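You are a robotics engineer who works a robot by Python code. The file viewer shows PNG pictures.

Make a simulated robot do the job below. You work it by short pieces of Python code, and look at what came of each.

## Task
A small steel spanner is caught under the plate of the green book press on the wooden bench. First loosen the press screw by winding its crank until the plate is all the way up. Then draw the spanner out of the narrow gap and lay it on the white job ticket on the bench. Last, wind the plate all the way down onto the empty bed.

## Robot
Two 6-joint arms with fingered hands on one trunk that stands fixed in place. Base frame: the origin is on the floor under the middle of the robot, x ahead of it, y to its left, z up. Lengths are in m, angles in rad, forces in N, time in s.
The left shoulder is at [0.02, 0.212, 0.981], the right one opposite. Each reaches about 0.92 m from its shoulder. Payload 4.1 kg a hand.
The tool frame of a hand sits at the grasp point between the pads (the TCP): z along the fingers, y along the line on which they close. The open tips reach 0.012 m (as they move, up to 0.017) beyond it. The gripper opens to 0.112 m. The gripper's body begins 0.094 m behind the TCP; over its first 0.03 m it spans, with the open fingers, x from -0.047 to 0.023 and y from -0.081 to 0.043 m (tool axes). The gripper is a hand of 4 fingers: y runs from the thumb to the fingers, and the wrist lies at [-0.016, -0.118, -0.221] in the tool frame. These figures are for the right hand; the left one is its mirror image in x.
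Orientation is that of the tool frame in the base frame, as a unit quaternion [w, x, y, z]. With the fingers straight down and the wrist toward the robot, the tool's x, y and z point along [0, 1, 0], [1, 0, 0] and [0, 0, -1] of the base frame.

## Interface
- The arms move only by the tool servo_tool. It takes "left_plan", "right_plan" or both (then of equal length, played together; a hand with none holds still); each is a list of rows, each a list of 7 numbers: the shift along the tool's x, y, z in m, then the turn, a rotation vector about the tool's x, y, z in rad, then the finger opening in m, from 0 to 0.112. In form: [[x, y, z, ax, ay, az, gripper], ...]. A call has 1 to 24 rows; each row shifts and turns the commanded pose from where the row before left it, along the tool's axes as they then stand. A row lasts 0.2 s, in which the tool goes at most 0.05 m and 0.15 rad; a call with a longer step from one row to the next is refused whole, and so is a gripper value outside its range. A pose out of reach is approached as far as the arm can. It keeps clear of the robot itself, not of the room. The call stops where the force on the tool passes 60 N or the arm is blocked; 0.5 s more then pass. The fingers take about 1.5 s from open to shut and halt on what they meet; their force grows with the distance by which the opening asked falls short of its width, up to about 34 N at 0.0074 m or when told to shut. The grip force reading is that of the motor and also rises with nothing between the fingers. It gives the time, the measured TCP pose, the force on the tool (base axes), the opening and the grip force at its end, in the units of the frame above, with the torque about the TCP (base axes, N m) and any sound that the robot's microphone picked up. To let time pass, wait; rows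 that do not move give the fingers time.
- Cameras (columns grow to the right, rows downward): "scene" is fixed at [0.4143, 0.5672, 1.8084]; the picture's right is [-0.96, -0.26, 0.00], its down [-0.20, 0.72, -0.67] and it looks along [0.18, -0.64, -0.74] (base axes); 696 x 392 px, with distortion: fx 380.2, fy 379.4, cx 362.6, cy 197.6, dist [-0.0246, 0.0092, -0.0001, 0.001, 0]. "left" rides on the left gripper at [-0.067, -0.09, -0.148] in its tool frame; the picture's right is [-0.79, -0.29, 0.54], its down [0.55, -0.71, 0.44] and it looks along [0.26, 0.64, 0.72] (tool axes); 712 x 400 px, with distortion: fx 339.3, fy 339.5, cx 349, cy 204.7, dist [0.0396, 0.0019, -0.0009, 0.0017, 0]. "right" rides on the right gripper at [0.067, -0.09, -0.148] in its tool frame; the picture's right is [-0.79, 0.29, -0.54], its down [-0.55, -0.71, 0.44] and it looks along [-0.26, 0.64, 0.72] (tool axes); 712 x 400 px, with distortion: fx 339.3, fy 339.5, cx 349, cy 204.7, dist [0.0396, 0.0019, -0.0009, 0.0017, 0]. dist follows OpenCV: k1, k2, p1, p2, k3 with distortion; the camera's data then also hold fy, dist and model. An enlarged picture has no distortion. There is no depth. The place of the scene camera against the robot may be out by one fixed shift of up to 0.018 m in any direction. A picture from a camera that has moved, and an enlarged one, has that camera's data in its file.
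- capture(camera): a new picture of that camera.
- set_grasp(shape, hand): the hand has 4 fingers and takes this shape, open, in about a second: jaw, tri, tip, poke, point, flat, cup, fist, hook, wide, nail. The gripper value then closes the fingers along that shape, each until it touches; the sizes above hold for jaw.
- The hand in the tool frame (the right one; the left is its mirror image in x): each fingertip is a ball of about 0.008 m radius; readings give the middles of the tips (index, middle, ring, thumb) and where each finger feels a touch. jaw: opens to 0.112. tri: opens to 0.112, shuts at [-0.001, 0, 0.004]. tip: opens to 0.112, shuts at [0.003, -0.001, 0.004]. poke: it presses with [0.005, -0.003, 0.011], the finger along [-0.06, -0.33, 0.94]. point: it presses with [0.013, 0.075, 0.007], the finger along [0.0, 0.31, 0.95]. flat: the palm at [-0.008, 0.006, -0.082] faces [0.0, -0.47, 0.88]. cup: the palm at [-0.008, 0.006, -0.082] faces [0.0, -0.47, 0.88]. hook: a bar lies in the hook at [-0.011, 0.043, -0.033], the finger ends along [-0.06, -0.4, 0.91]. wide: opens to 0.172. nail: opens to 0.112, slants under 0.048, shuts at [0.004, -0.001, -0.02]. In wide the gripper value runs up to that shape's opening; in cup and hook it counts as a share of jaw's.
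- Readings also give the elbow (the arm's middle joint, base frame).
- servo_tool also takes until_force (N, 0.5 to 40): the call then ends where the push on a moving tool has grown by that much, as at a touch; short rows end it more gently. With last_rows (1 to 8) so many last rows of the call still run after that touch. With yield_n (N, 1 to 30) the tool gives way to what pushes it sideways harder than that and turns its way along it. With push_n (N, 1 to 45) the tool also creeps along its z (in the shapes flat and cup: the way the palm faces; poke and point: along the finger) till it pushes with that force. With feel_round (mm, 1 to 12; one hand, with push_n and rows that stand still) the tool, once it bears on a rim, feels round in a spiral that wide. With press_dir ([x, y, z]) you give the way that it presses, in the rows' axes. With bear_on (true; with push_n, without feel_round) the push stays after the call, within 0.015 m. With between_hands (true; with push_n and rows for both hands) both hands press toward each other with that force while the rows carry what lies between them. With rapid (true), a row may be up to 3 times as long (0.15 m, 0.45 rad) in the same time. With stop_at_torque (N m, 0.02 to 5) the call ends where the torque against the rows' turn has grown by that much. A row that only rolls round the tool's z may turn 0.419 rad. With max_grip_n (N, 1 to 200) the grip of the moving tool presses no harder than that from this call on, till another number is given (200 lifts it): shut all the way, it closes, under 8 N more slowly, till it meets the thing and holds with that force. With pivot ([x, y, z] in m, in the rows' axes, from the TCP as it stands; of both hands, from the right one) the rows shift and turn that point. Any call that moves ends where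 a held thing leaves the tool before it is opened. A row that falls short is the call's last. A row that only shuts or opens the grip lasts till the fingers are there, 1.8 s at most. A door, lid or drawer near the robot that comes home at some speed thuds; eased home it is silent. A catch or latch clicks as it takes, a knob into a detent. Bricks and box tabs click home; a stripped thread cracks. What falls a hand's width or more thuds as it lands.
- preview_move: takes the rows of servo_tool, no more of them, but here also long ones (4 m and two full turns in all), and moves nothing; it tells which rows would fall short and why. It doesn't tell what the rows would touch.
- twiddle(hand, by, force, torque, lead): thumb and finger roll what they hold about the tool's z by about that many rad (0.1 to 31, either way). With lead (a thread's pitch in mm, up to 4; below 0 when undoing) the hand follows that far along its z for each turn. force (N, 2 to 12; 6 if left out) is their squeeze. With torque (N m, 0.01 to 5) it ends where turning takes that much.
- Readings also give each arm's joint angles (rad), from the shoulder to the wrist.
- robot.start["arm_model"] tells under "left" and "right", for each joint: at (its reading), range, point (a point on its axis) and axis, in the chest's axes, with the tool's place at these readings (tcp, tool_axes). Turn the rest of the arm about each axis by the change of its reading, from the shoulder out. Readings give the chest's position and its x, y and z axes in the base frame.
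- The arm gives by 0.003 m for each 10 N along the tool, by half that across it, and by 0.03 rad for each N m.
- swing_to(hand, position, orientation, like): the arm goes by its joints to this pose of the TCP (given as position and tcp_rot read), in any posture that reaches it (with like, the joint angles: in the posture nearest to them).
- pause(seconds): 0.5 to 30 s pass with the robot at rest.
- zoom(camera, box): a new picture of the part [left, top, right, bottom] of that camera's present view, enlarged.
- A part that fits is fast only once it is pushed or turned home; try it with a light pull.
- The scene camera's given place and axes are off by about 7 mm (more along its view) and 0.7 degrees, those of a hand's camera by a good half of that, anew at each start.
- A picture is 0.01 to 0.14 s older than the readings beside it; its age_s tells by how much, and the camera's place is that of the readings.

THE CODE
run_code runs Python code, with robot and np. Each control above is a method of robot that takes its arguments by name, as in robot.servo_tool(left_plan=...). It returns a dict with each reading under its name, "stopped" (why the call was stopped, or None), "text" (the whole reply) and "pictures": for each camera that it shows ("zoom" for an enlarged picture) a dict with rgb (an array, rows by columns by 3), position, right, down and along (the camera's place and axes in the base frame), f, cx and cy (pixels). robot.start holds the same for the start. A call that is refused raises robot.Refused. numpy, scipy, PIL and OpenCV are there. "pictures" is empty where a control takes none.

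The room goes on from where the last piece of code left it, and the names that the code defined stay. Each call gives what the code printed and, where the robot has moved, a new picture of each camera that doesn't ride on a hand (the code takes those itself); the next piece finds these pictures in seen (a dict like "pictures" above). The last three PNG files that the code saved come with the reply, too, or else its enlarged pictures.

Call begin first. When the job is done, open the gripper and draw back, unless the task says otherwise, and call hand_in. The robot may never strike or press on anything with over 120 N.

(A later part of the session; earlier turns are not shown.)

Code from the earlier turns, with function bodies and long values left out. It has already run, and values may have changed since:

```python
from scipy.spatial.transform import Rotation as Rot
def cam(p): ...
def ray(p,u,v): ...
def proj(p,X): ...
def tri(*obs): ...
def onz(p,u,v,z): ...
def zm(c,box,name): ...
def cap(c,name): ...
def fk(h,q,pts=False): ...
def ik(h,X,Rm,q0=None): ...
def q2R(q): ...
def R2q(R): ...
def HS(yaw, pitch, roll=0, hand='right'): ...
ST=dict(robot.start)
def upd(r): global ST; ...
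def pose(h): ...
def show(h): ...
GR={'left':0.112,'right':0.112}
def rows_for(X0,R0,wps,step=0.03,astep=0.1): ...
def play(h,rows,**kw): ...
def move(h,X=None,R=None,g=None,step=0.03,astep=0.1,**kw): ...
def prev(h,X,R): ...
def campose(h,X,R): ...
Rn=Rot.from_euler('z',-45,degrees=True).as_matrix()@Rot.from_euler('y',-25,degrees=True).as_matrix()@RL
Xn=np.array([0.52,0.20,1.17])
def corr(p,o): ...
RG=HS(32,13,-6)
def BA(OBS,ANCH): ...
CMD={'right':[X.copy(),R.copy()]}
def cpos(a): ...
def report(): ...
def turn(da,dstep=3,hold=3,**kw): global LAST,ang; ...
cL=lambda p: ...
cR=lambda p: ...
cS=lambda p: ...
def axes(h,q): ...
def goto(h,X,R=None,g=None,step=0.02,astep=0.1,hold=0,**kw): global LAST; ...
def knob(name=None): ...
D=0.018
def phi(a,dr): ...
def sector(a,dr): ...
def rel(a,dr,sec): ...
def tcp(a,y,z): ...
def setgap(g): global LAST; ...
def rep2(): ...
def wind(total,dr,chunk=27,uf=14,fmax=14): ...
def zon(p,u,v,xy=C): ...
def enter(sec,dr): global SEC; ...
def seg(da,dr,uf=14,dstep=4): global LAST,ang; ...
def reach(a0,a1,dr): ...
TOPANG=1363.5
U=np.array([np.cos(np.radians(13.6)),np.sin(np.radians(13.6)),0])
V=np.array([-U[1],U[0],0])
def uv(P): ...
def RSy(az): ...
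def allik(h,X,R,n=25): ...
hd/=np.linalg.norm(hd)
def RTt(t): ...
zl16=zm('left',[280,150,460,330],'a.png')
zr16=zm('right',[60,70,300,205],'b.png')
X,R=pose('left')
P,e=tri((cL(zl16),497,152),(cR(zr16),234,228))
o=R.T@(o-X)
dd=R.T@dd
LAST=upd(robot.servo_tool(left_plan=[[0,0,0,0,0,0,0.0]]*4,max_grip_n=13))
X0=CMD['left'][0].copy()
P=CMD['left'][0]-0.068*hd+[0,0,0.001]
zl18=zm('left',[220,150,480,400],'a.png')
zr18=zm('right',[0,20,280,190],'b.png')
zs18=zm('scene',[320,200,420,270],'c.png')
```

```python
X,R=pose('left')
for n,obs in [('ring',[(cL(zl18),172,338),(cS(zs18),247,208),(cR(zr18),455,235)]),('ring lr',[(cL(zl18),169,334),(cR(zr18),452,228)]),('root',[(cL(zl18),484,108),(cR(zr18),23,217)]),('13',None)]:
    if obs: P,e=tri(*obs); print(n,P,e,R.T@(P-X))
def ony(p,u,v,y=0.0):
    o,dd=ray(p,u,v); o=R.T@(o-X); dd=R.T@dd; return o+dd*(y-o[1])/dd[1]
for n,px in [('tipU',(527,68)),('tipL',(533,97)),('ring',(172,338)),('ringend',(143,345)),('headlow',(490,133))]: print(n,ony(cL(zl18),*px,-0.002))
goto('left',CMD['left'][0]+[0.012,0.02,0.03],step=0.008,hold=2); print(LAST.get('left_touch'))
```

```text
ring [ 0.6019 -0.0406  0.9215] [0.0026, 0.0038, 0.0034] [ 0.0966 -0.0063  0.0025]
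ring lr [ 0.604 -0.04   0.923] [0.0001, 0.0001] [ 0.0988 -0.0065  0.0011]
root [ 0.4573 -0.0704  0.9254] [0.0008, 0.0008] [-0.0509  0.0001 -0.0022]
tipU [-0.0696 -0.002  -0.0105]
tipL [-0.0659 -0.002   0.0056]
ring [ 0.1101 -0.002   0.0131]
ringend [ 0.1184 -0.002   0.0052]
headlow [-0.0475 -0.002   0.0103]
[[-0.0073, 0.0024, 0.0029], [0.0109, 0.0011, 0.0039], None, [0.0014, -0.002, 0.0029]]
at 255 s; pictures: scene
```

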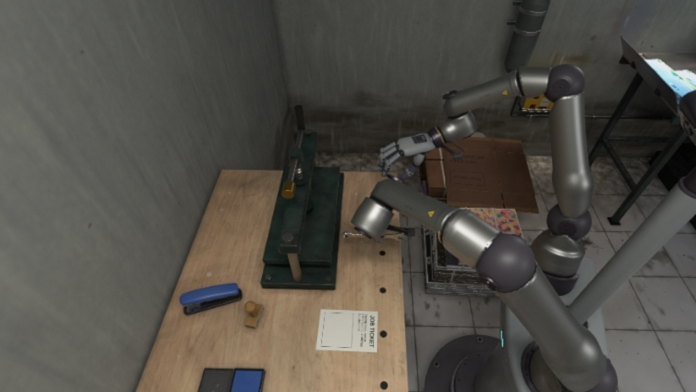

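```python
TK=np.array([0.5345,0.2075,0.880])
def place(az,roll,h):
    R=RSy(az-2.5); a=R[:,0]
    R=Rot.from_rotvec(-np.radians(roll)*a).as_matrix()@R   # top toward the left (thumb)
    left=np.array([-np.sin(np.radians(az)),np.cos(np.radians(az)),0])
    mid=TK-0.007*left+[0,0,h]
    return mid-R@np.array([0.0195,-0.003,0.0]),R
for az in [44,13.6,-17]:
    Xp,Rp=place(az,14,0.06); print(az,Xp,(Rp@np.array([0,0,-1])),ik('left',Xp,Rp,ST['left_joint angles'])); print(prev('left',Xp,Rp).split('\n')[0])
    Xp,Rp=place(az,14,0.014); print(ik('left',Xp,Rp,ST['left_joint angles']))
```

```text
44 [0.5267 0.1874 0.9407] [-0.1603  0.1812  0.9703] (array([ 0.0197,  0.3875,  0.    ,  1.7508,  0.714 ,  0.5477, -1.5051]), np.float64(6.085884277729691e-09))
every row is in reach
(array([ 0.0744,  0.4641,  0.    ,  1.7793,  0.865 ,  0.5052, -1.7163]), np.float64(1.6334466185482107e-12))
13.6 [0.5176 0.1941 0.9407] [-0.0466  0.2374  0.9703] (array([ 0.0815,  0.5575,  0.    ,  1.4096,  0.6014,  1.1273, -1.7403]), np.float64(1.773359584209687e-08))
every row is in reach
(array([ 0.1159,  0.6174,  0.    ,  1.459 ,  0.6324,  1.056 , -1.84  ]), np.float64(1.0084141995914939e-08))
-17 [0.5131 0.2046 0.9407] [0.0808 0.228  0.9703] (array([ 0.055 ,  0.7971,  0.    ,  0.9671,  0.4786,  1.6888, -1.9327]), np.float64(3.3661668978511036e-08))
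every row is in reach
(array([ 0.082 ,  0.8389,  0.    ,  1.0401,  0.4664,  1.5984, -2.0084]), np.float64(3.348189302489029e-09))
at 255 s; pictures: scene
```

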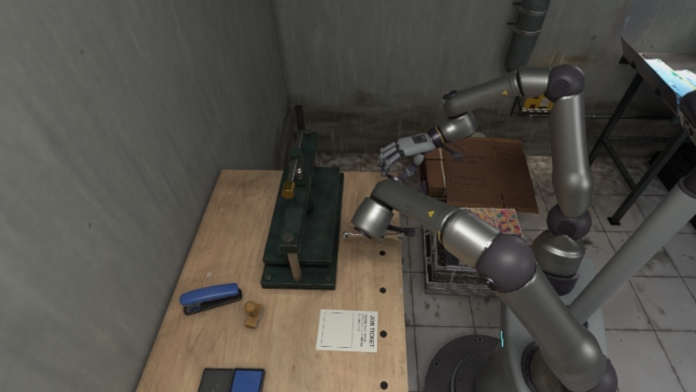

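```python
goto('left',CMD['left'][0]-0.012*U+[0,0,0.04],step=0.008)
Xp,Rp=place(42,14,0.10)
Xm=CMD['left'][0]+0.12*V
goto('left',Xm,place(28,7,0.1)[1],step=0.012,astep=0.04)
if not LAST['stopped']: goto('left',Xp,Rp,step=0.012,astep=0.04)
if not LAST['stopped']: goto('left',*place(42,14,0.035),step=0.008,hold=2)
show('left'); print(LAST.get('left_touch'))
L7=cap('left','a.png')
zs19=zm('scene',[300,290,400,370],'b.png')
zl19=zm('left',[220,150,480,400],'c.png')
```

```text
left pos [0.5262 0.186  0.9155] F [ 0.9 -0.3 -0.3] M [-0.03  0.03 -0.03] gap 0.0 gf 12.3 q [ 0.052  0.436  0.     1.756  0.785  0.55  -1.634] stopped None
[[-0.0071, 0.0022, 0.0029], [0.0107, 0.0019, 0.0037], None, [0.0007, -0.0021, 0.0036]]
at 264 s; pictures: scene, a.png, b.png, c.png
```

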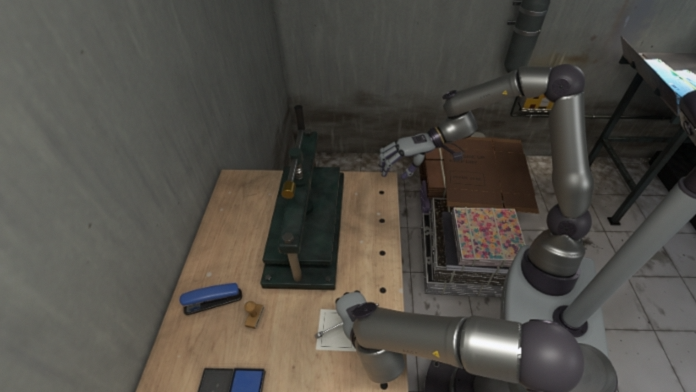

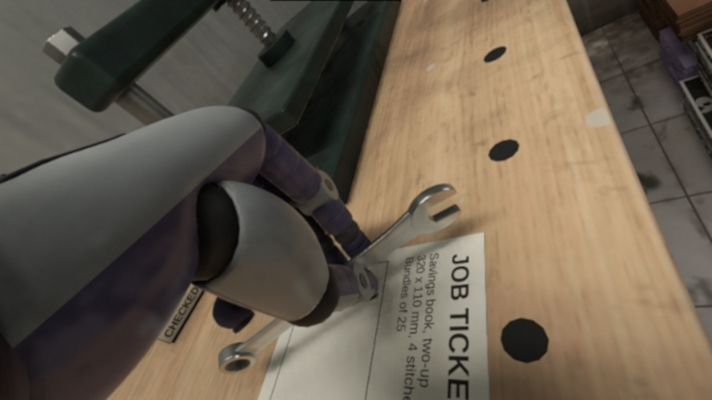

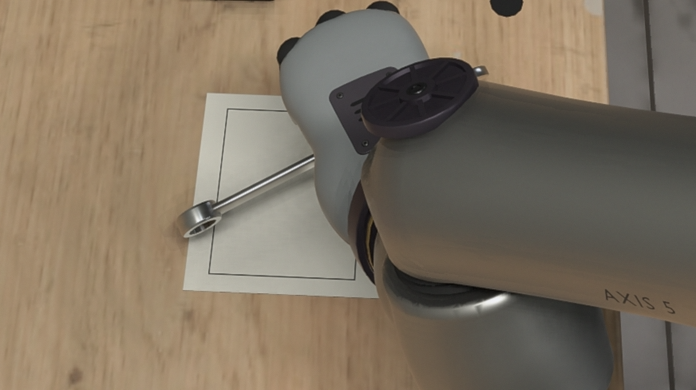

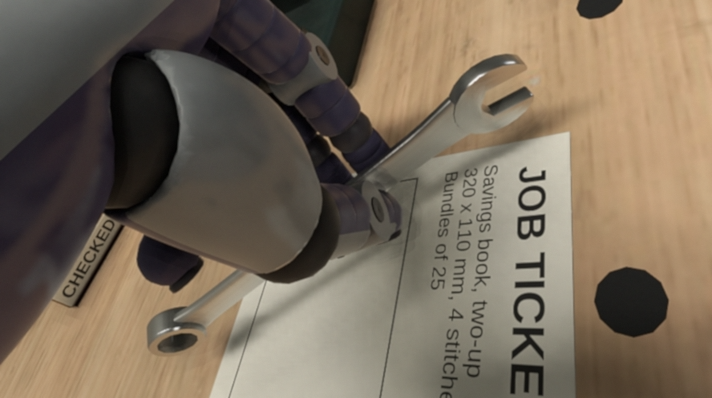

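```python
print('corner',onz(cL(zl19),569,132,0.8805), 'others',[onz(cS(zs19),*px,0.8805) for px in [(207,93),(184,290)]])
X,R=pose('left'); print('ends',X+R@[-0.07,0,0],X+R@[0.109,-0.007,0.001])
goto('left',*place(42,14,0.020),step=0.004,until_force=2.5,hold=2); show('left')
if not LAST['stopped']:
    goto('left',*place(42,14,0.010),step=0.001,until_force=2.0,hold=2); show('left')
print(LAST.get('left_touch'))
zl20=zm('left',[220,150,480,400],'c.png')
```

```text
corner [0.4754 0.1408 0.8805] others [array([0.6195, 0.1739, 0.8805]), array([0.5951, 0.2758, 0.8805])]
ends [0.4723 0.1414 0.9153] [0.606  0.2605 0.9131]
left pos [0.5247 0.1881 0.899 ] F [-0.3 -0.2 -1.3] M [0.   0.03 0.02] gap 0.0 gf 12.9 q [ 0.073  0.459  0.     1.766  0.833  0.539 -1.702] stopped None
STOPPED stopped in row 6 (left hand): the force on the tool changed by as much as was asked; the commanded pose now lies on the row's line, as far along as the tool got
left pos [0.5246 0.1869 0.8973] F [-0.7 -0.9  0.4] M [0.01 0.03 0.02] gap 0.0 gf 13.4 q [ 0.075  0.466  0.     1.768  0.843  0.536 -1.716] stopped stopped in row 6 (left hand): the force on the tool changed by as much as was asked; the commanded pose now lies on the row's line, as far along as the tool got
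[[-0.0071, 0.0017, 0.0029], [0.0104, 0.0007, 0.0043], None, [0.0017, -0.0028, 0.0036]]
at 267 s; pictures: scene, c.png
```

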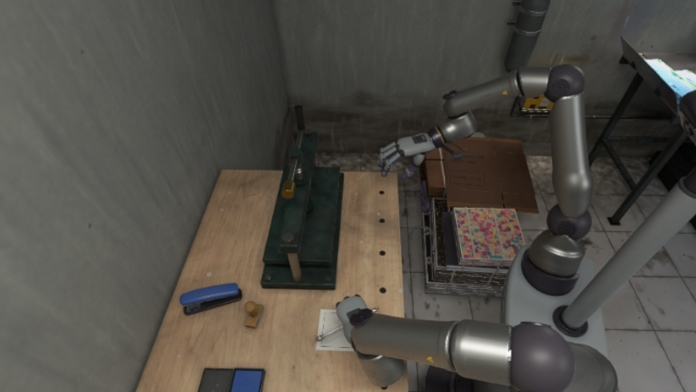

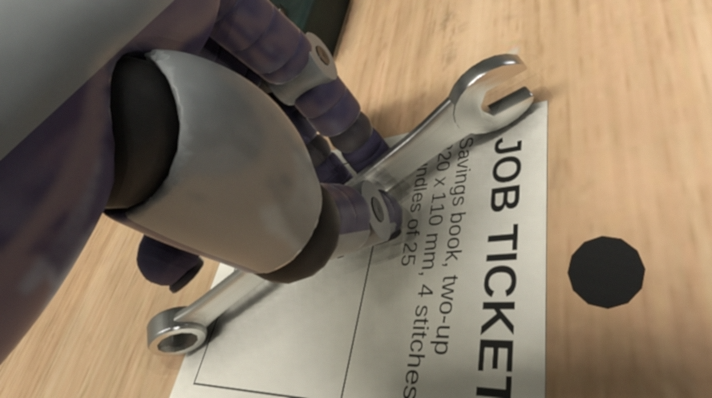

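```python
r=upd(robot.pause(seconds=1.5)); print(r.get('left_mean force'),r['left_ft_force'])
Fz=(r.get('left_mean force') or r['left_ft_force'])[2]
if Fz<-0.3:
    goto('left',CMD['left'][0]+[0,0,-0.004],step=0.001,until_force=2.5,hold=3); show('left')
for g,up in [(0.007,0.0003),(0.012,0.0006),(0.018,0.0008),(0.026,0.001),(0.036,0.0012)]:
    goto('left',CMD['left'][0]+[0,0,up],g=g,hold=3); print(g,ST['left_finger_gap'],LAST.get('left_touch'),LAST.get('left_mean force'),[l for l in LAST['text'].split('\n') if not l.startswith(('left_','right_','chest','clock'))])
    if g==0.012: zm('left',[220,150,480,400],'a.png')
zl20=zm('left',[220,150,480,400],'c.png')
```

```text
[-0.08, 0.08, 0.55] [0.0, -0.6, 1.2]
0.007 0.0067 [None, None, None, [-0.0021, -0.0162, 0.0121]] [0.63, -0.69, 2.08] ["left joints allow a turn about the tool's z of: [2.269, -0.698]"]
0.012 0.0135 [None, None, None, [-0.0041, -0.0196, 0.0129]] [0.62, -0.08, 2.71] ["left joints allow a turn about the tool's z of: [2.269, -0.698]"]
0.018 0.0204 [None, None, None, [-0.0036, -0.0224, 0.0133]] [0.56, 0.07, 2.49] ["left joints allow a turn about the tool's z of: [2.269, -0.698]"]
0.026 0.0284 [None, None, None, [-0.0036, -0.0267, 0.013]] [0.42, -0.4, 2.84] ["left joints allow a turn about the tool's z of: [2.269, -0.698]"]
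0.036 0.0361 [None, None, None, [-0.0042, -0.0331, 0.0135]] [-0.04, -0.27, 2.02] ["left joints allow a turn about the tool's z of: [2.269, -0.524]"]
at 276 s; pictures: scene, a.png, c.png
```

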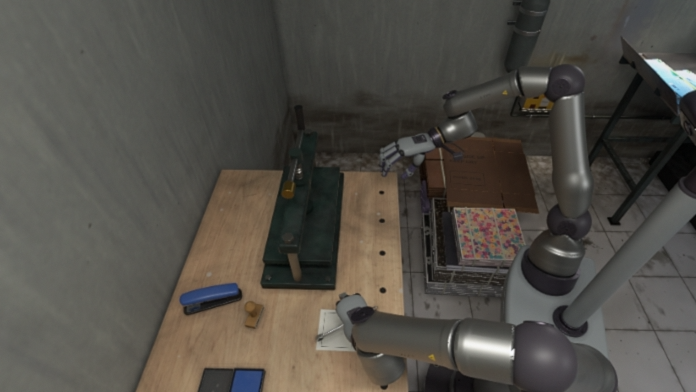

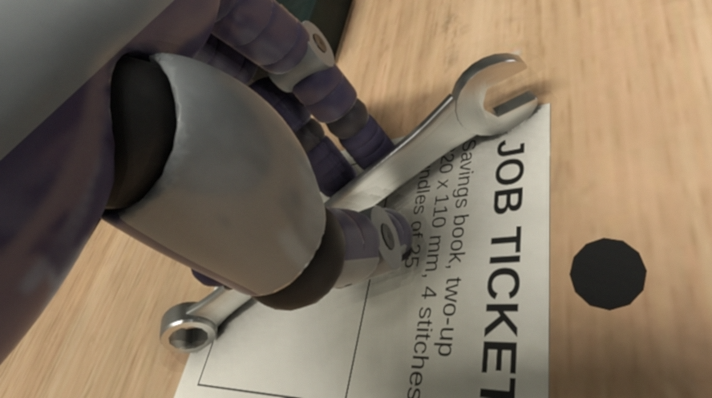

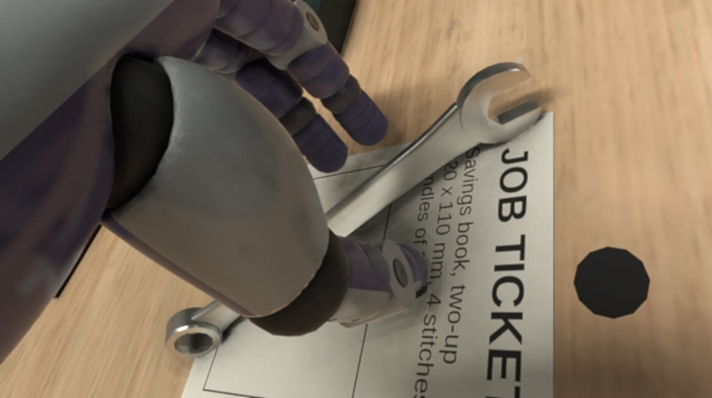

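```python
goto('left',CMD['left'][0]+[0,0,0.012],step=0.004)
goto('left',CMD['left'][0]+[0,0,0.03],g=0.06,step=0.01)
RF=RSy(42)
goto('left',CMD['left'][0],RF,g=0.075,step=0.01,hold=3); show('left')
zl21=zm('left',[220,150,520,400],'a.png')
zs21=zm('scene',[300,290,400,370],'b.png')
```

```text
left pos [0.5233 0.1861 0.9436] F [-0.3  0.   0.8] M [-0.02  0.    0.  ] gap 0.0761 gf 0.0 q [-0.122  0.41   0.     1.726  0.192  0.578 -0.932] stopped None
at 279 s; pictures: scene, a.png, b.png
```

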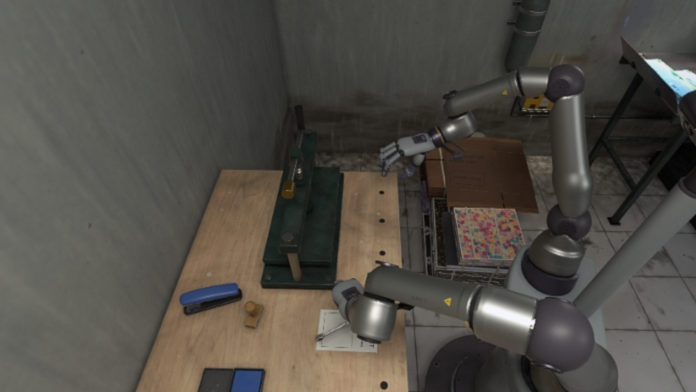

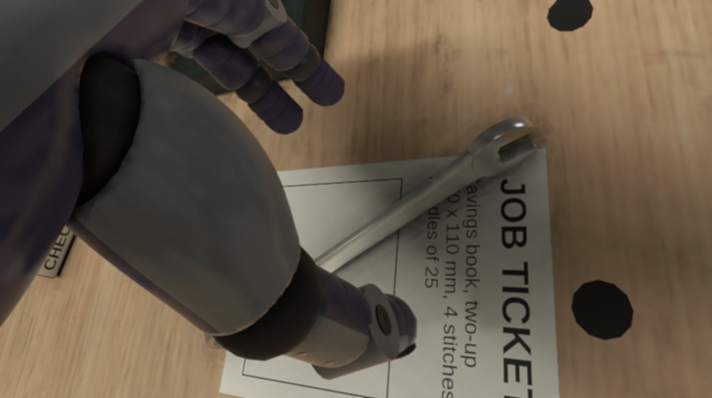

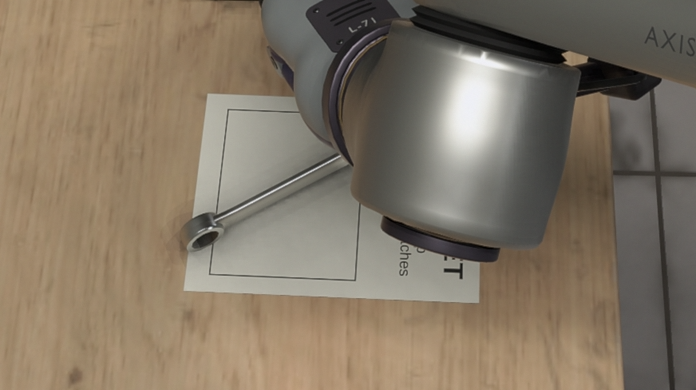

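```python
Pr=onz(cS(zs21),202,220,0.903); Ph=onz(cL(zl21),497,129,0.910); print(Pr,Ph,np.degrees(np.arctan2(*(Pr-Ph)[:2][::-1])))
ax=(Pr-Ph)*[1,1,0]; ax/=np.linalg.norm(ax); lf=np.array([-ax[1],ax[0],0])
Pm=Ph+0.068*ax; Pm[2]=0.905
print('line offset from ticket centre',(Pm-TK)@lf,'along',((Pr+Ph)/2-TK)@ax)
# finger surface is at +y 0.0375; start 0.012 clear of the shank
Xa=Pm+lf*(0.0375-0.003-0.012)
goto('left',Xa+[0,0,0.03],RF,step=0.015)
goto('left',Xa,RF,step=0.005,until_force=2.5,hold=2); show('left')
zm('left',[220,150,520,400],'a.png')
if not LAST['stopped']:
    goto('left',Xa+0.020*lf+[0,0,0.001],RF,step=0.0012,hold=4); show('left'); print(LAST.get('left_touch'),[l for l in LAST['text'].split('\n') if not l.startswith(('left_','right_','chest','clock'))])
zl22=zm('left',[220,150,520,400],'b.png')
```

```text
[0.5937 0.248  0.903 ] [0.4839 0.1458 0.91  ] 42.94687958175452
line offset from ticket centre -0.010688724311434979 along -0.0040744536559075666
left pos [0.5178 0.2065 0.9036] F [-0.5 -0.4  0.4] M [ 0.    0.01 -0.02] gap 0.0761 gf 0.0 q [-0.044  0.443  0.     1.77   0.281  0.518 -1.087] stopped None
left pos [0.5057 0.2226 0.9072] F [-0.1  0.   0.2] M [-0.01 -0.01 -0.01] gap 0.0761 gf 0.0 q [-0.01   0.405  0.     1.801  0.302  0.532 -1.136] stopped None
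None ["left joints allow a turn about the tool's z of: [2.443, -0.175]"]
at 286 s; pictures: scene, a.png, b.png
```

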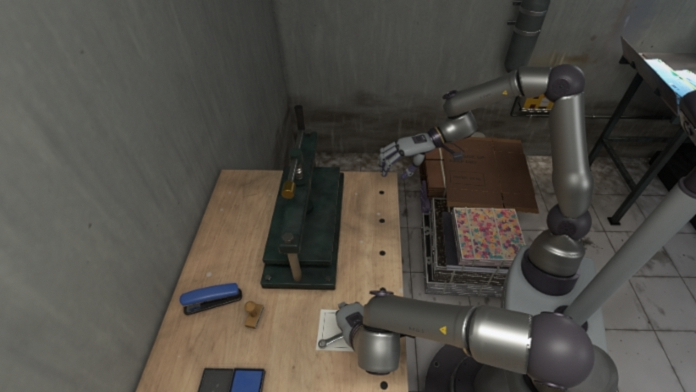

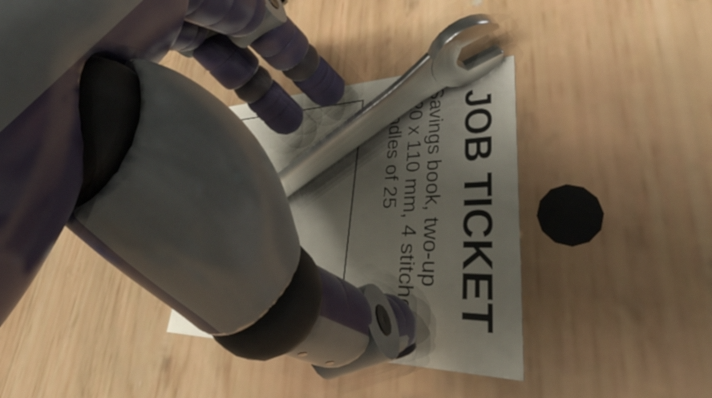

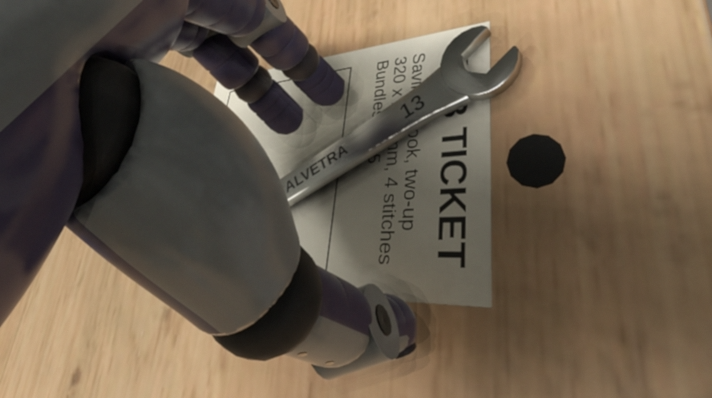

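```python
goto('left',CMD['left'][0]+[0,0,0.05],RF,step=0.012)
goto('left',np.array([0.53,0.30,1.06]),RSy(30),step=0.03,hold=2); show('left')
L8=cap('left','a.png')
for px in []: pass
r=upd(robot.set_grasp(shape='jaw',hand='left')); GR['left']=0.112
print(prev('left',Xn,Rn))
goto('left',Xn,Rn,step=0.03,hold=2); show('left')
L9=cap('left','b.png')
zs22=zm('scene',[300,290,400,370],'c.png')
```

```text
left pos [0.5301 0.3    1.06  ] F [ 0.  -0.4  0.4] M [ 0.04  0.02 -0.01] gap 0.0762 gf 0.1 q [ 0.052  0.429  0.     1.121  0.25   1.295 -1.187] stopped None
every row is in reach
left fingertips at the last pose, as now bent (base frame): [[0.549, 0.148, 1.193], [0.566, 0.163, 1.192], [0.582, 0.18, 1.195], [0.483, 0.244, 1.141]]
left pos [0.5211 0.1996 1.1682] F [ 0.1  0.2 -0.7] M [0.03 0.01 0.01] gap 0.1053 gf 0.0 q [-0.084  0.157  0.     1.405  0.539  0.897 -1.103] stopped None
at 292 s; pictures: scene, a.png, b.png, c.png
```

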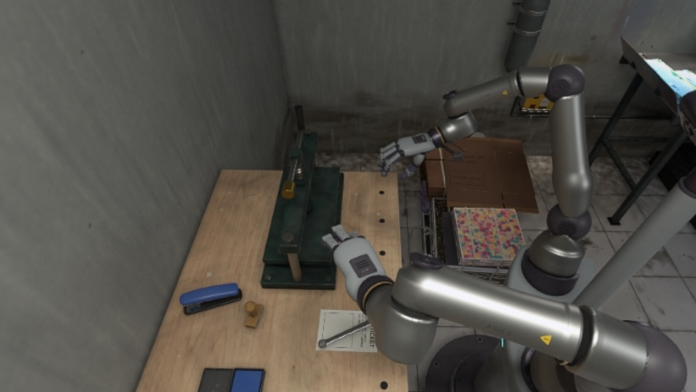

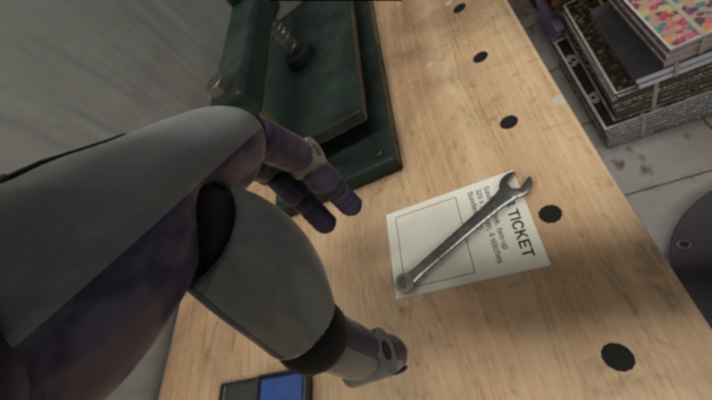

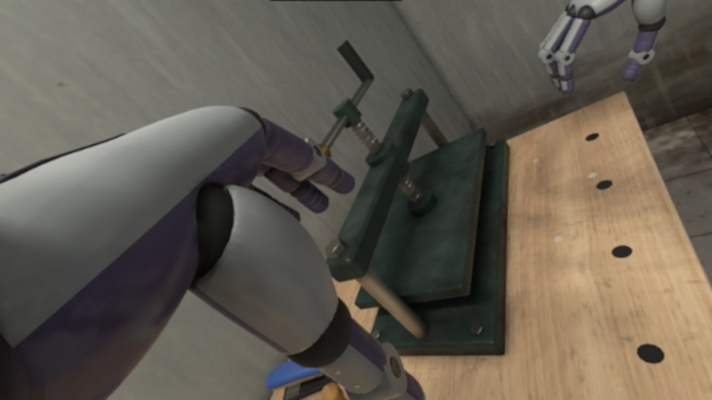

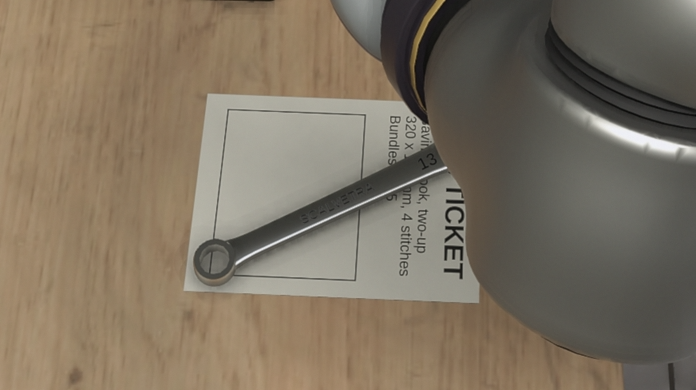

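```python
zr23=zm('right',[70,0,400,290],'a.png')
goto('right',np.array([0.50,-0.25,1.20]),step=0.035); show('right')
Xw=np.array([0.58,-0.20,1.26])
q,e=ik('right',Xw,RG,[-0.4,0.3,0,1.8,1.1,-0.6,0.0]); print(q,e)
r=upd(robot.swing_to(hand='right',position=Xw.tolist(),orientation=R2q(RG),like=q.tolist())); show('right')
CMD['right']=[Xw.copy(),RG.copy()]
print(knob('b.png'))
```

```text
right pos [ 0.498  -0.2497  1.2015] F [-0.2 -0.5  0.7] M [-0.01 -0.03 -0.03] gap 0.0597 gf 0.0 q [-0.117 -0.042  0.     1.604  0.328  0.628 -0.754] stopped None
[-0.3472  0.0518  0.      1.7362  1.3278 -0.4846 -0.2552] 7.812036865473603e-10
right pos [ 0.5797 -0.1996  1.2602] F [ 0.4 -0.3 -0.6] M [ 0.03 -0.01  0.02] gap 0.0597 gf 0.1 q [-0.349  0.052  0.     1.742  1.312 -0.489 -0.237] stopped None
(np.float64(1363.0), 0.114, 2644)
at 299 s; pictures: scene, a.png, b.png
```

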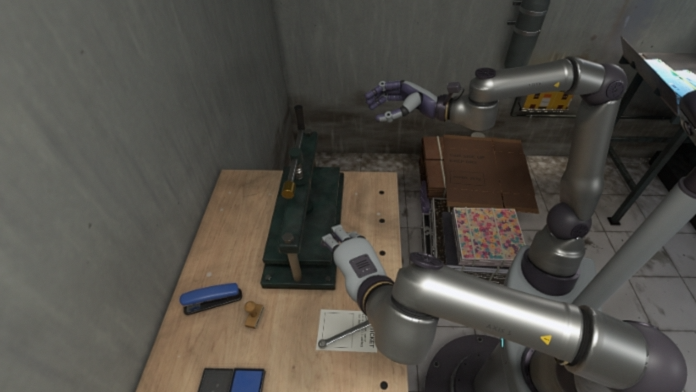

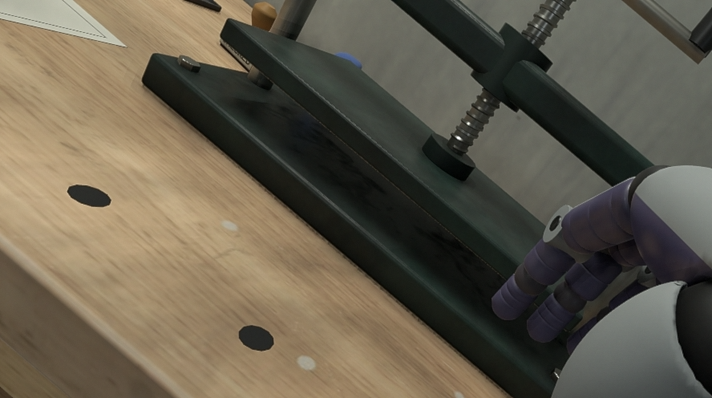

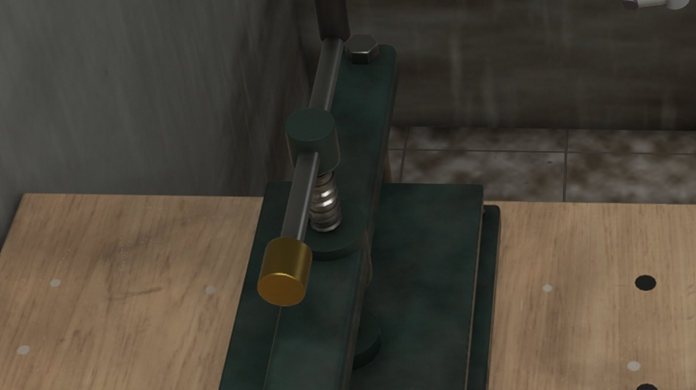

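```python
ang=TOPANG
for k in range(4): print(reach(ang-360*k,ang-360*(k+1),-1))
for a in [1062,702,342]:
    for zz in [-0.027,-0.022,-0.02]:
        q,e=ik('right',tcp(a,0,zz),RG,[-0.3,0.9,0,0.8,1.8,-0.4,-0.8]); print(a,zz,q.round(2),round(e,4))
print(sector(ang,-1),phi(ang,-1))
```

```text
(np.float64(0.0541), np.float64(0.03), np.float64(2.67), np.float64(-0.33))
(np.float64(0.0573), np.float64(0.03), np.float64(2.67), np.float64(-0.33))
(np.float64(0.0), np.float64(0.17), np.float64(2.27), np.float64(-0.32))
(np.float64(0.0), np.float64(0.26), np.float64(2.19), np.float64(-0.32))
1062 -0.027 [-0.22  1.16  0.    0.07  2.43 -0.53 -1.47] 0.0082
1062 -0.022 [-0.22  1.16  0.    0.07  2.43 -0.53 -1.48] 0.0042
1062 -0.02 [-0.22  1.16  0.    0.07  2.44 -0.54 -1.48] 0.0026
702 -0.027 [-0.22  1.17  0.    0.07  2.42 -0.52 -1.46] 0.0054
702 -0.022 [-0.22  1.17  0.    0.07  2.43 -0.53 -1.47] 0.0014
702 -0.02 [-0.22  1.14  0.    0.12  2.4  -0.51 -1.44] 0.0
342 -0.027 [-0.21  1.18  0.    0.07  2.42 -0.52 -1.46] 0.0026
342 -0.022 [-0.22  1.12  0.    0.2   2.33 -0.48 -1.36] 0.0
342 -0.02 [-0.22  1.09  0.    0.25  2.29 -0.46 -1.31] 0.0
C 161.5
at 299 s; pictures: none, as the robot has not moved
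```

```python
def sector(a,dr):
    p=phi(a+dr*0.01,dr)
    if abs(p)<40: return 'A'
    if dr<0: return 'C' if (p>140 or p<-157) else 'B'
    return 'B' if abs(p)<=140 else 'C'
def rel(a,dr,sec):
    p=phi(a,dr); s=np.sign(p); p=abs(p)
    if sec=='A': return 0,0.0174
    if sec=='C': return 0,-0.017
    pe=np.radians(min(p,115)); l=np.clip((p-125)/30,0,1)*0.006
    return s*(0.022-D*np.sin(pe)+0.4*l), 0.004+D*np.cos(pe)-0.9*l
for a in np.arange(1130,1020,-10):
    sct=sector(a,-1); q,e=ik('right',tcp(a,*rel(a,-1,sct)),RG,[-0.3,0.9,0,0.8,1.8,-0.4,-0.8]); print(a,a%360,sct,np.round(rel(a,-1,sct),4),q.round(2),round(e,4))
print(ik('right',tcp(1045,0,-0.025),RG,[-0.3,0.9,0,0.8,1.8,-0.4,-0.8]))
```

```text
1130 50 B [-0.0049  0.0096] [-0.44  0.96  0.    0.55  1.81 -0.58 -0.8 ] 0.0
1120 40 B [-0.0042  0.0065] [-0.41  1.02  0.    0.42  1.94 -0.57 -0.95] 0.0
1110 30 B [-0.004   0.0034] [-0.36  1.08  0.    0.29  2.08 -0.56 -1.11] 0.0
1100 20 B [-0.0044  0.0003] [-0.32  1.18  0.    0.05  2.29 -0.6  -1.35] 0.0001
1090 10 B [-0.0053 -0.0027] [-0.29  1.18  0.    0.06  2.33 -0.58 -1.38] 0.0028
1080 0 B [-0.0057 -0.0036] [-0.25  1.16  0.    0.07  2.38 -0.56 -1.43] 0.0014
1070 350 B [-0.0062 -0.0049] [-0.23  1.08  0.    0.22  2.33 -0.5  -1.36] 0.0
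1060 340 B [-0.007  -0.0067] [-0.21  1.01  0.    0.36  2.27 -0.44 -1.29] 0.0
1050 330 B [-0.0078 -0.0085] [-0.19  0.94  0.    0.48  2.2  -0.39 -1.22] 0.0
1040 320 C [ 0.    -0.017] [-0.19  0.89  0.    0.57  2.12 -0.37 -1.12] 0.0
1030 310 C [ 0.    -0.017] [-0.19  0.81  0.    0.7   2.   -0.34 -0.99] 0.0
(array([-0.1953,  0.9798,  0.    ,  0.4049,  2.255 , -0.4151, -1.2709]), np.float64(6.967036769404288e-12))
at 299 s; pictures: none, as the robot has not moved
```

```python
def rel(a,dr,sec):
    p=phi(a,dr); s=np.sign(p); p=abs(p)
    if sec=='A': return 0,0.0174
    if sec=='C': return 0,-0.018
    if dr<0 and s<0:
        w=np.clip((p-122)/33,0,1); pe=np.radians(min(p,88)+27*w); l=0.005*w
        return s*(0.022-D*np.sin(pe)+0.4*l), 0.004+D*np.cos(pe)-0.9*l
    pe=np.radians(min(p,120)); l=np.clip((p-110)/30,0,1)*0.005
    return s*(0.022-D*np.sin(pe)+0.5*l), 0.004+D*np.cos(pe)-0.87*l
print([ (a,round(ik('right',tcp(a,*rel(a,-1,'B')),RG,[-0.3,0.9,0,0.8,1.8,-0.4,-0.8])[0][3],2)) for a in range(1120,1040,-10)])
goto('right',tcp(ang,0,0.06),RG,g=0.055,step=0.03,hold=2); show('right')
goto('right',tcp(ang,0,-0.005),RG,step=0.012,until_force=4); show('right')
SEC=None
if not LAST['stopped']:
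    ok=wind(121.5,-1,chunk=30,uf=11); print(ok,ang,knob('a.png'))
zr24=zm('right',[250,180,450,400],'b.png')
```

```text
[(1120, np.float64(0.42)), (1110, np.float64(0.31)), (1100, np.float64(0.26)), (1090, np.float64(0.26)), (1080, np.float64(0.32)), (1070, np.float64(0.35)), (1060, np.float64(0.41)), (1050, np.float64(0.5))]
right pos [ 0.7212 -0.2086  1.2237] F [ 0.1 -0.4 -0.8] M [-0.06 -0.01  0.05] gap 0.0545 gf 0.2 q [-0.201  0.417  0.     1.328  1.302 -0.333 -0.262] stopped None
right pos [ 0.7759 -0.1747  1.2234] F [ 0.1 -0.1  0.6] M [ 0.01  0.03 -0.01] gap 0.0545 gf 0.0 q [-0.202  0.599  0.     1.038  1.62  -0.325 -0.595] stopped None
C ang 1342.0 err r -0.3 t 0.5 z 1.3 | Fr 0.8 Ft 1.3 Fz 0.3 gap 0.0072 gf 0.1 q3 1.194 touch [(13, -16), None, None, None]  []
B ang 1312.0 err r 0.9 t 0.2 z 1.0 | Fr 0.1 Ft 0.4 Fz 0.0 gap 0.0276 gf 0.0 q3 1.508 touch [(16, 2), None, None, None]  []
B ang 1282.0 err r -2.1 t 1.5 z -0.2 | Fr 0.0 Ft 0.4 Fz -0.2 gap 0.027 gf 0.2 q3 1.632 touch [(13, 4), None, None, None]  []
B ang 1252.0 err r -1.6 t 0.7 z -0.3 | Fr 0.1 Ft 0.6 Fz -0.4 gap 0.0261 gf 0.1 q3 1.632 touch [(17, 9), None, None, None]  []
B ang 1242.0 err r -0.9 t -0.2 z 0.9 | Fr -0.2 Ft 0.8 Fz 0.4 gap 0.027 gf 0.1 q3 1.599 touch [(18, 10), None, None, None]  []
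True 1242.0 (np.float64(1241.0), 0.1186, 1357)
at 326 s; pictures: scene, a.png, b.png
```

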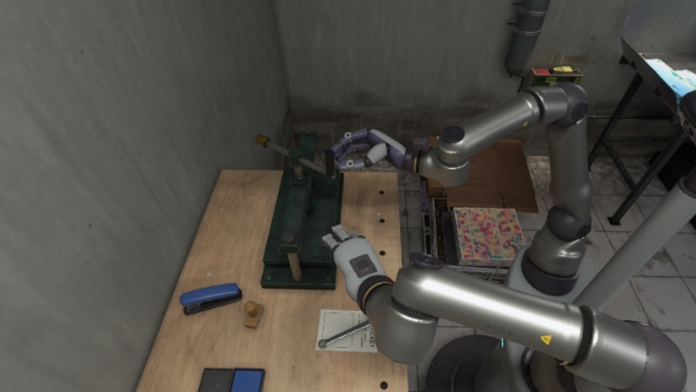

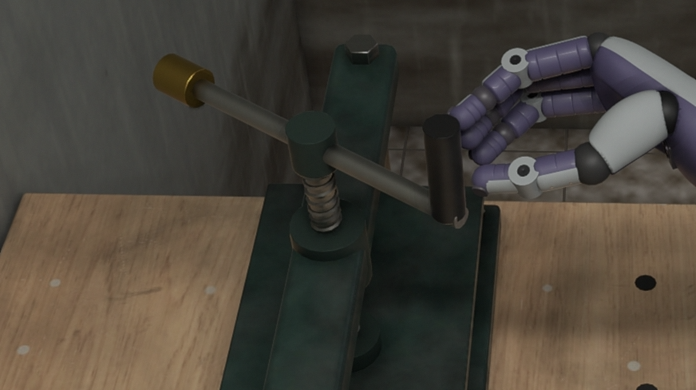

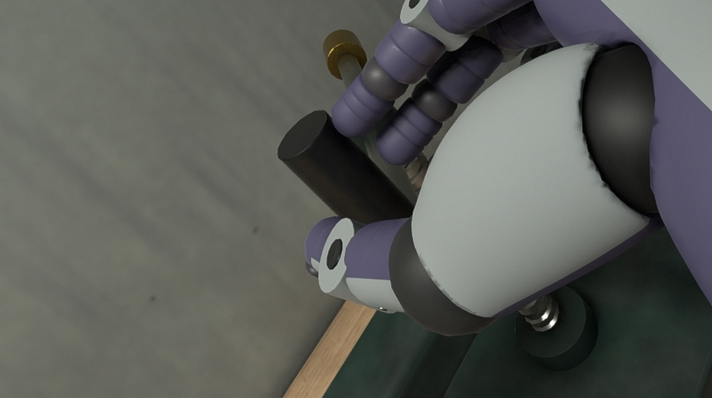

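```python
for tot in [80,115,165]:
    ok=wind(tot,-1,chunk=30,uf=9); k=knob('a.png'); print(ok,ang,k)
    if not ok or (k is not None and abs(k[0]-ang)>7 and k[2]>1100): break
zl24=zm('left',[300,20,620,280],'c.png')
```

```text
A ang 1212.0 err r 0.4 t -0.1 z -0.4 | Fr -0.3 Ft 0.7 Fz 0.2 gap 0.0085 gf 0.0 q3 1.405 touch [(9, 11), None, None, None]  []
A ang 1182.0 err r -0.1 t 0.3 z -0.4 | Fr -0.1 Ft 0.3 Fz -0.2 gap 0.0089 gf 0.0 q3 1.14 touch [(9, 10), None, None, None]  []
A ang 1162.0 err r -0.5 t -1.1 z 0.5 | Fr -2.0 Ft 0.7 Fz 0.1 gap 0.009 gf 0.0 q3 0.935 touch [(9, 9), None, None, None]  []
True 1162.0 (np.float64(1163.8), 0.1148, 1448)
B ang 1132.0 err r 0.5 t 0.5 z 0.2 | Fr -0.1 Ft 0.7 Fz -0.2 gap 0.0271 gf 0.2 q3 0.585 touch [None, None, None, (-17, 8)]  []
B ang 1102.0 err r 0.8 t 0.5 z -0.1 | Fr -0.5 Ft 0.8 Fz 0.3 gap 0.0277 gf 0.0 q3 0.271 touch [None, None, None, (-14, 4)]  []
B ang 1072.0 err r 0.6 t -0.4 z -0.4 | Fr -0.6 Ft 0.8 Fz 0.2 gap 0.029 gf 0.0 q3 0.344 touch [None, None, None, (-15, 4)]  []
B ang 1047.0 err r 0.7 t 0.6 z 0.7 | Fr -1.9 Ft 0.5 Fz 0.3 gap 0.0274 gf 0.1 q3 0.52 touch [None, None, None, (-15, 0)]  []
True 1047.0 (np.float64(1047.2), 0.1131, 2455)
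B ang 1045.0 err r 0.2 t 0.7 z -0.0 | Fr -0.2 Ft 0.6 Fz -0.1 gap 0.0259 gf 0.0 q3 0.557 touch None  []
C ang 1015.0 err r 2.6 t -0.2 z -0.0 | Fr 3.0 Ft 1.0 Fz 0.6 gap 0.0071 gf 0.1 q3 0.869 touch [(12, -13), None, (6, -1), (-8, -5)]  []
C ang 985.0 err r -0.1 t 0.0 z -1.0 | Fr 0.6 Ft 0.6 Fz -0.4 gap 0.0093 gf 0.1 q3 1.197 touch [(11, -15), None, None, None]  []
C ang 982.0 err r 1.3 t -0.3 z 0.3 | Fr 0.2 Ft 1.2 Fz -0.2 gap 0.0088 gf 0.0 q3 1.223 touch [(12, -15), None, None, None]  []
B ang 952.0 err r -0.1 t 0.6 z -2.1 | Fr -0.3 Ft 0.7 Fz -0.3 gap 0.0288 gf 0.1 q3 1.532 touch [(16, 0), None, None, None]  []
B ang 922.0 err r 1.6 t -0.2 z 0.0 | Fr 0.3 Ft 0.8 Fz 0.0 gap 0.0279 gf 0.2 q3 1.665 touch [(15, 6), None, None, None]  []
B ang 892.0 err r 0.6 t -0.3 z 0.4 | Fr -0.0 Ft 0.6 Fz 0.2 gap 0.028 gf 0.1 q3 1.658 touch [(18, 10), None, None, None]  []
B ang 882.0 err r -0.1 t 1.3 z 0.8 | Fr 0.1 Ft 0.6 Fz 0.2 gap 0.028 gf 0.0 q3 1.627 touch [(19, 10), None, None, None]  []
True 882.0 (np.float64(881.2), 0.1187, 1338)
at 380 s; pictures: scene, a.png, c.png
```

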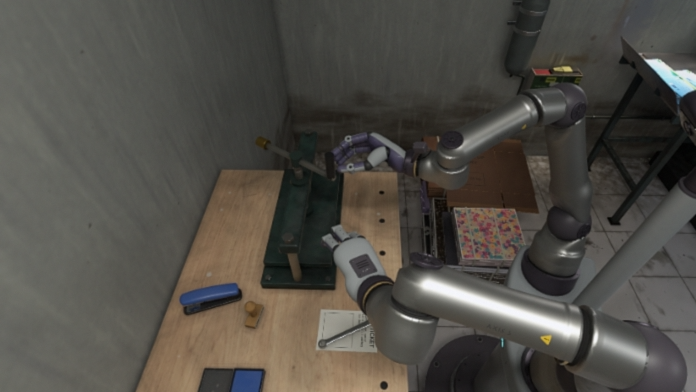

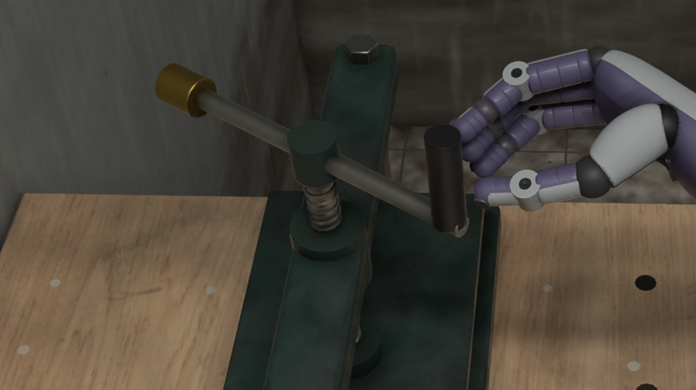

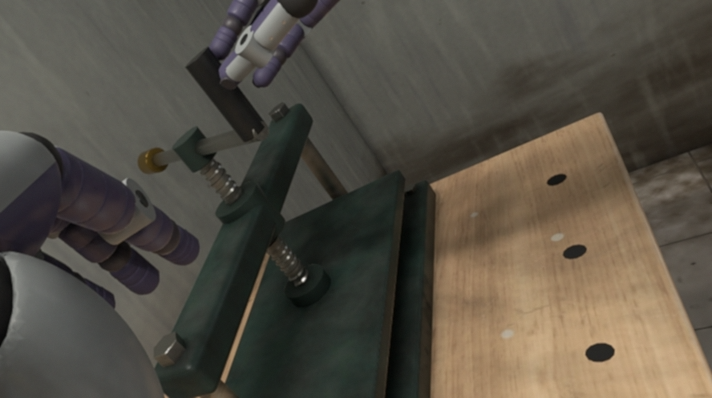

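```python
for tot in [80,117,163]*2:
    ok=wind(tot,-1,chunk=35,uf=9); k=knob('a.png'); print(ok,ang,k)
    if not ok or (k is not None and abs(k[0]-ang)>7 and k[2]>1100): break
zl24=zm('left',[300,20,620,280],'c.png')
```

```text
A ang 847.0 err r -0.0 t 0.7 z -0.1 | Fr 0.5 Ft 0.8 Fz -0.3 gap 0.0076 gf 0.0 q3 1.386 touch [(9, 12), None, None, None]  []
A ang 812.0 err r -2.5 t 0.2 z -1.0 | Fr -1.0 Ft -0.2 Fz -0.3 gap 0.0075 gf 0.1 q3 1.072 touch [(7, 8), None, None, None]  []
A ang 802.0 err r -2.1 t 0.5 z -1.9 | Fr -1.4 Ft 0.7 Fz 0.3 gap 0.007 gf 0.1 q3 0.972 touch [(7, 10), None, None, None]  []
True 802.0 (np.float64(804.6), 0.1149, 1298)
B ang 767.0 err r -1.1 t -1.0 z 0.4 | Fr -0.1 Ft 0.9 Fz -0.1 gap 0.0283 gf 0.1 q3 0.565 touch [None, None, None, (-16, 7)]  []
B ang 732.0 err r -0.5 t -1.8 z 1.0 | Fr -0.5 Ft 1.0 Fz 0.0 gap 0.0261 gf 0.0 q3 0.34 touch [None, None, None, (-15, 7)]  []
B ang 697.0 err r -0.2 t -0.6 z 0.5 | Fr -2.5 Ft 0.8 Fz -0.4 gap 0.0269 gf 0.0 q3 0.487 touch [None, None, None, (-15, 2)]  []
B ang 685.0 err r -2.0 t -0.5 z -0.0 | Fr -1.7 Ft 0.8 Fz 0.5 gap 0.0272 gf 0.0 q3 0.59 touch [None, None, None, (-17, 0)]  []
True 685.0 (np.float64(685.9), 0.1131, 2425)
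C ang 650.0 err r 2.1 t -0.8 z 0.5 | Fr 3.2 Ft 1.2 Fz -0.8 gap 0.0079 gf 0.1 q3 0.949 touch [(12, -12), None, (8, -3), (-9, -8)]  []
C ang 622.0 err r -0.2 t -1.7 z -0.5 | Fr 1.1 Ft 1.1 Fz -0.3 gap 0.0067 gf 0.2 q3 1.253 touch [(12, -16), None, (6, -5), None]  []
B ang 587.0 err r 0.2 t 1.1 z 1.4 | Fr -0.4 Ft 0.9 Fz -0.1 gap 0.0285 gf 0.0 q3 1.583 touch [(15, 1), None, None, None]  []
B ang 552.0 err r 1.0 t 1.6 z -0.4 | Fr 0.0 Ft 1.1 Fz 0.3 gap 0.0288 gf 0.1 q3 1.705 touch [(16, 8), None, None, None]  []
B ang 522.0 err r -1.1 t 3.1 z -0.2 | Fr -0.0 Ft 0.5 Fz -0.3 gap 0.0291 gf 0.0 q3 1.648 touch None  []
True 522.0 (np.float64(521.8), 0.1197, 1297)
A ang 487.0 err r 0.7 t 1.0 z -1.4 | Fr 0.2 Ft 0.5 Fz -0.1 gap 0.0082 gf 0.1 q3 1.414 touch [(8, 10), None, None, None]  []
A ang 452.0 err r -2.4 t 0.7 z -0.5 | Fr -1.1 Ft 0.7 Fz 0.6 gap 0.0087 gf 0.2 q3 1.093 touch [(8, 9), None, None, None]  []
A ang 442.0 err r -1.9 t -1.5 z 0.3 | Fr -0.8 Ft 0.2 Fz 0.1 gap 0.0088 gf 0.1 q3 0.991 touch [(8, 9), None, None, None]  []
True 442.0 (np.float64(445.0), 0.1176, 1272)
B ang 407.0 err r -3.5 t -2.7 z 0.5 | Fr -0.2 Ft 0.8 Fz -0.1 gap 0.0276 gf 0.2 q3 0.6 touch [None, None, None, (-16, 7)]  []
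B ang 372.0 err r -1.5 t -2.4 z 1.4 | Fr -0.7 Ft 0.7 Fz -0.1 gap 0.0277 gf 0.1 q3 0.408 touch [None, None, None, (-16, 7)]  []
B ang 337.0 err r 0.6 t -1.2 z -2.3 | Fr -2.3 Ft 0.9 Fz -0.3 gap 0.0284 gf 0.1 q3 0.52 touch [None, None, None, (-15, 2)]  []
B ang 325.0 err r 0.5 t 0.1 z -0.5 | Fr -1.4 Ft 0.2 Fz -0.1 gap 0.0271 gf 0.0 q3 0.616 touch [None, None, None, (-16, 0)]  []
True 325.0 (np.float64(324.4), 0.1133, 2379)
C ang 290.0 err r 1.7 t -1.4 z 0.5 | Fr 2.2 Ft 0.9 Fz -0.9 gap 0.0078 gf 0.0 q3 0.976 touch [(12, -14), None, (9, -5), (-10, -9)]  []
C ang 262.0 err r 0.3 t 0.2 z -1.3 | Fr 0.6 Ft 0.7 Fz -0.0 gap 0.0071 gf 0.1 q3 1.279 touch None  []
B ang 227.0 err r 1.5 t 1.4 z 1.4 | Fr -0.1 Ft 1.1 Fz -0.1 gap 0.0279 gf 0.1 q3 1.607 touch [(15, 2), None, None, None]  []
B ang 192.0 err r 1.1 t 1.3 z 1.1 | Fr -0.1 Ft 0.8 Fz 0.4 gap 0.0277 gf 0.1 q3 1.726 touch [(17, 9), None, None, None]  []
B ang 162.0 err r 0.2 t 2.3 z 2.3 | Fr 0.1 Ft 0.0 Fz -0.2 gap 0.027 gf 0.0 q3 1.667 touch [(18, 11), None, None, None]  []
True 162.0 (np.float64(162.3), 0.1203, 1277)
at 481 s; pictures: scene, a.png, c.png
```

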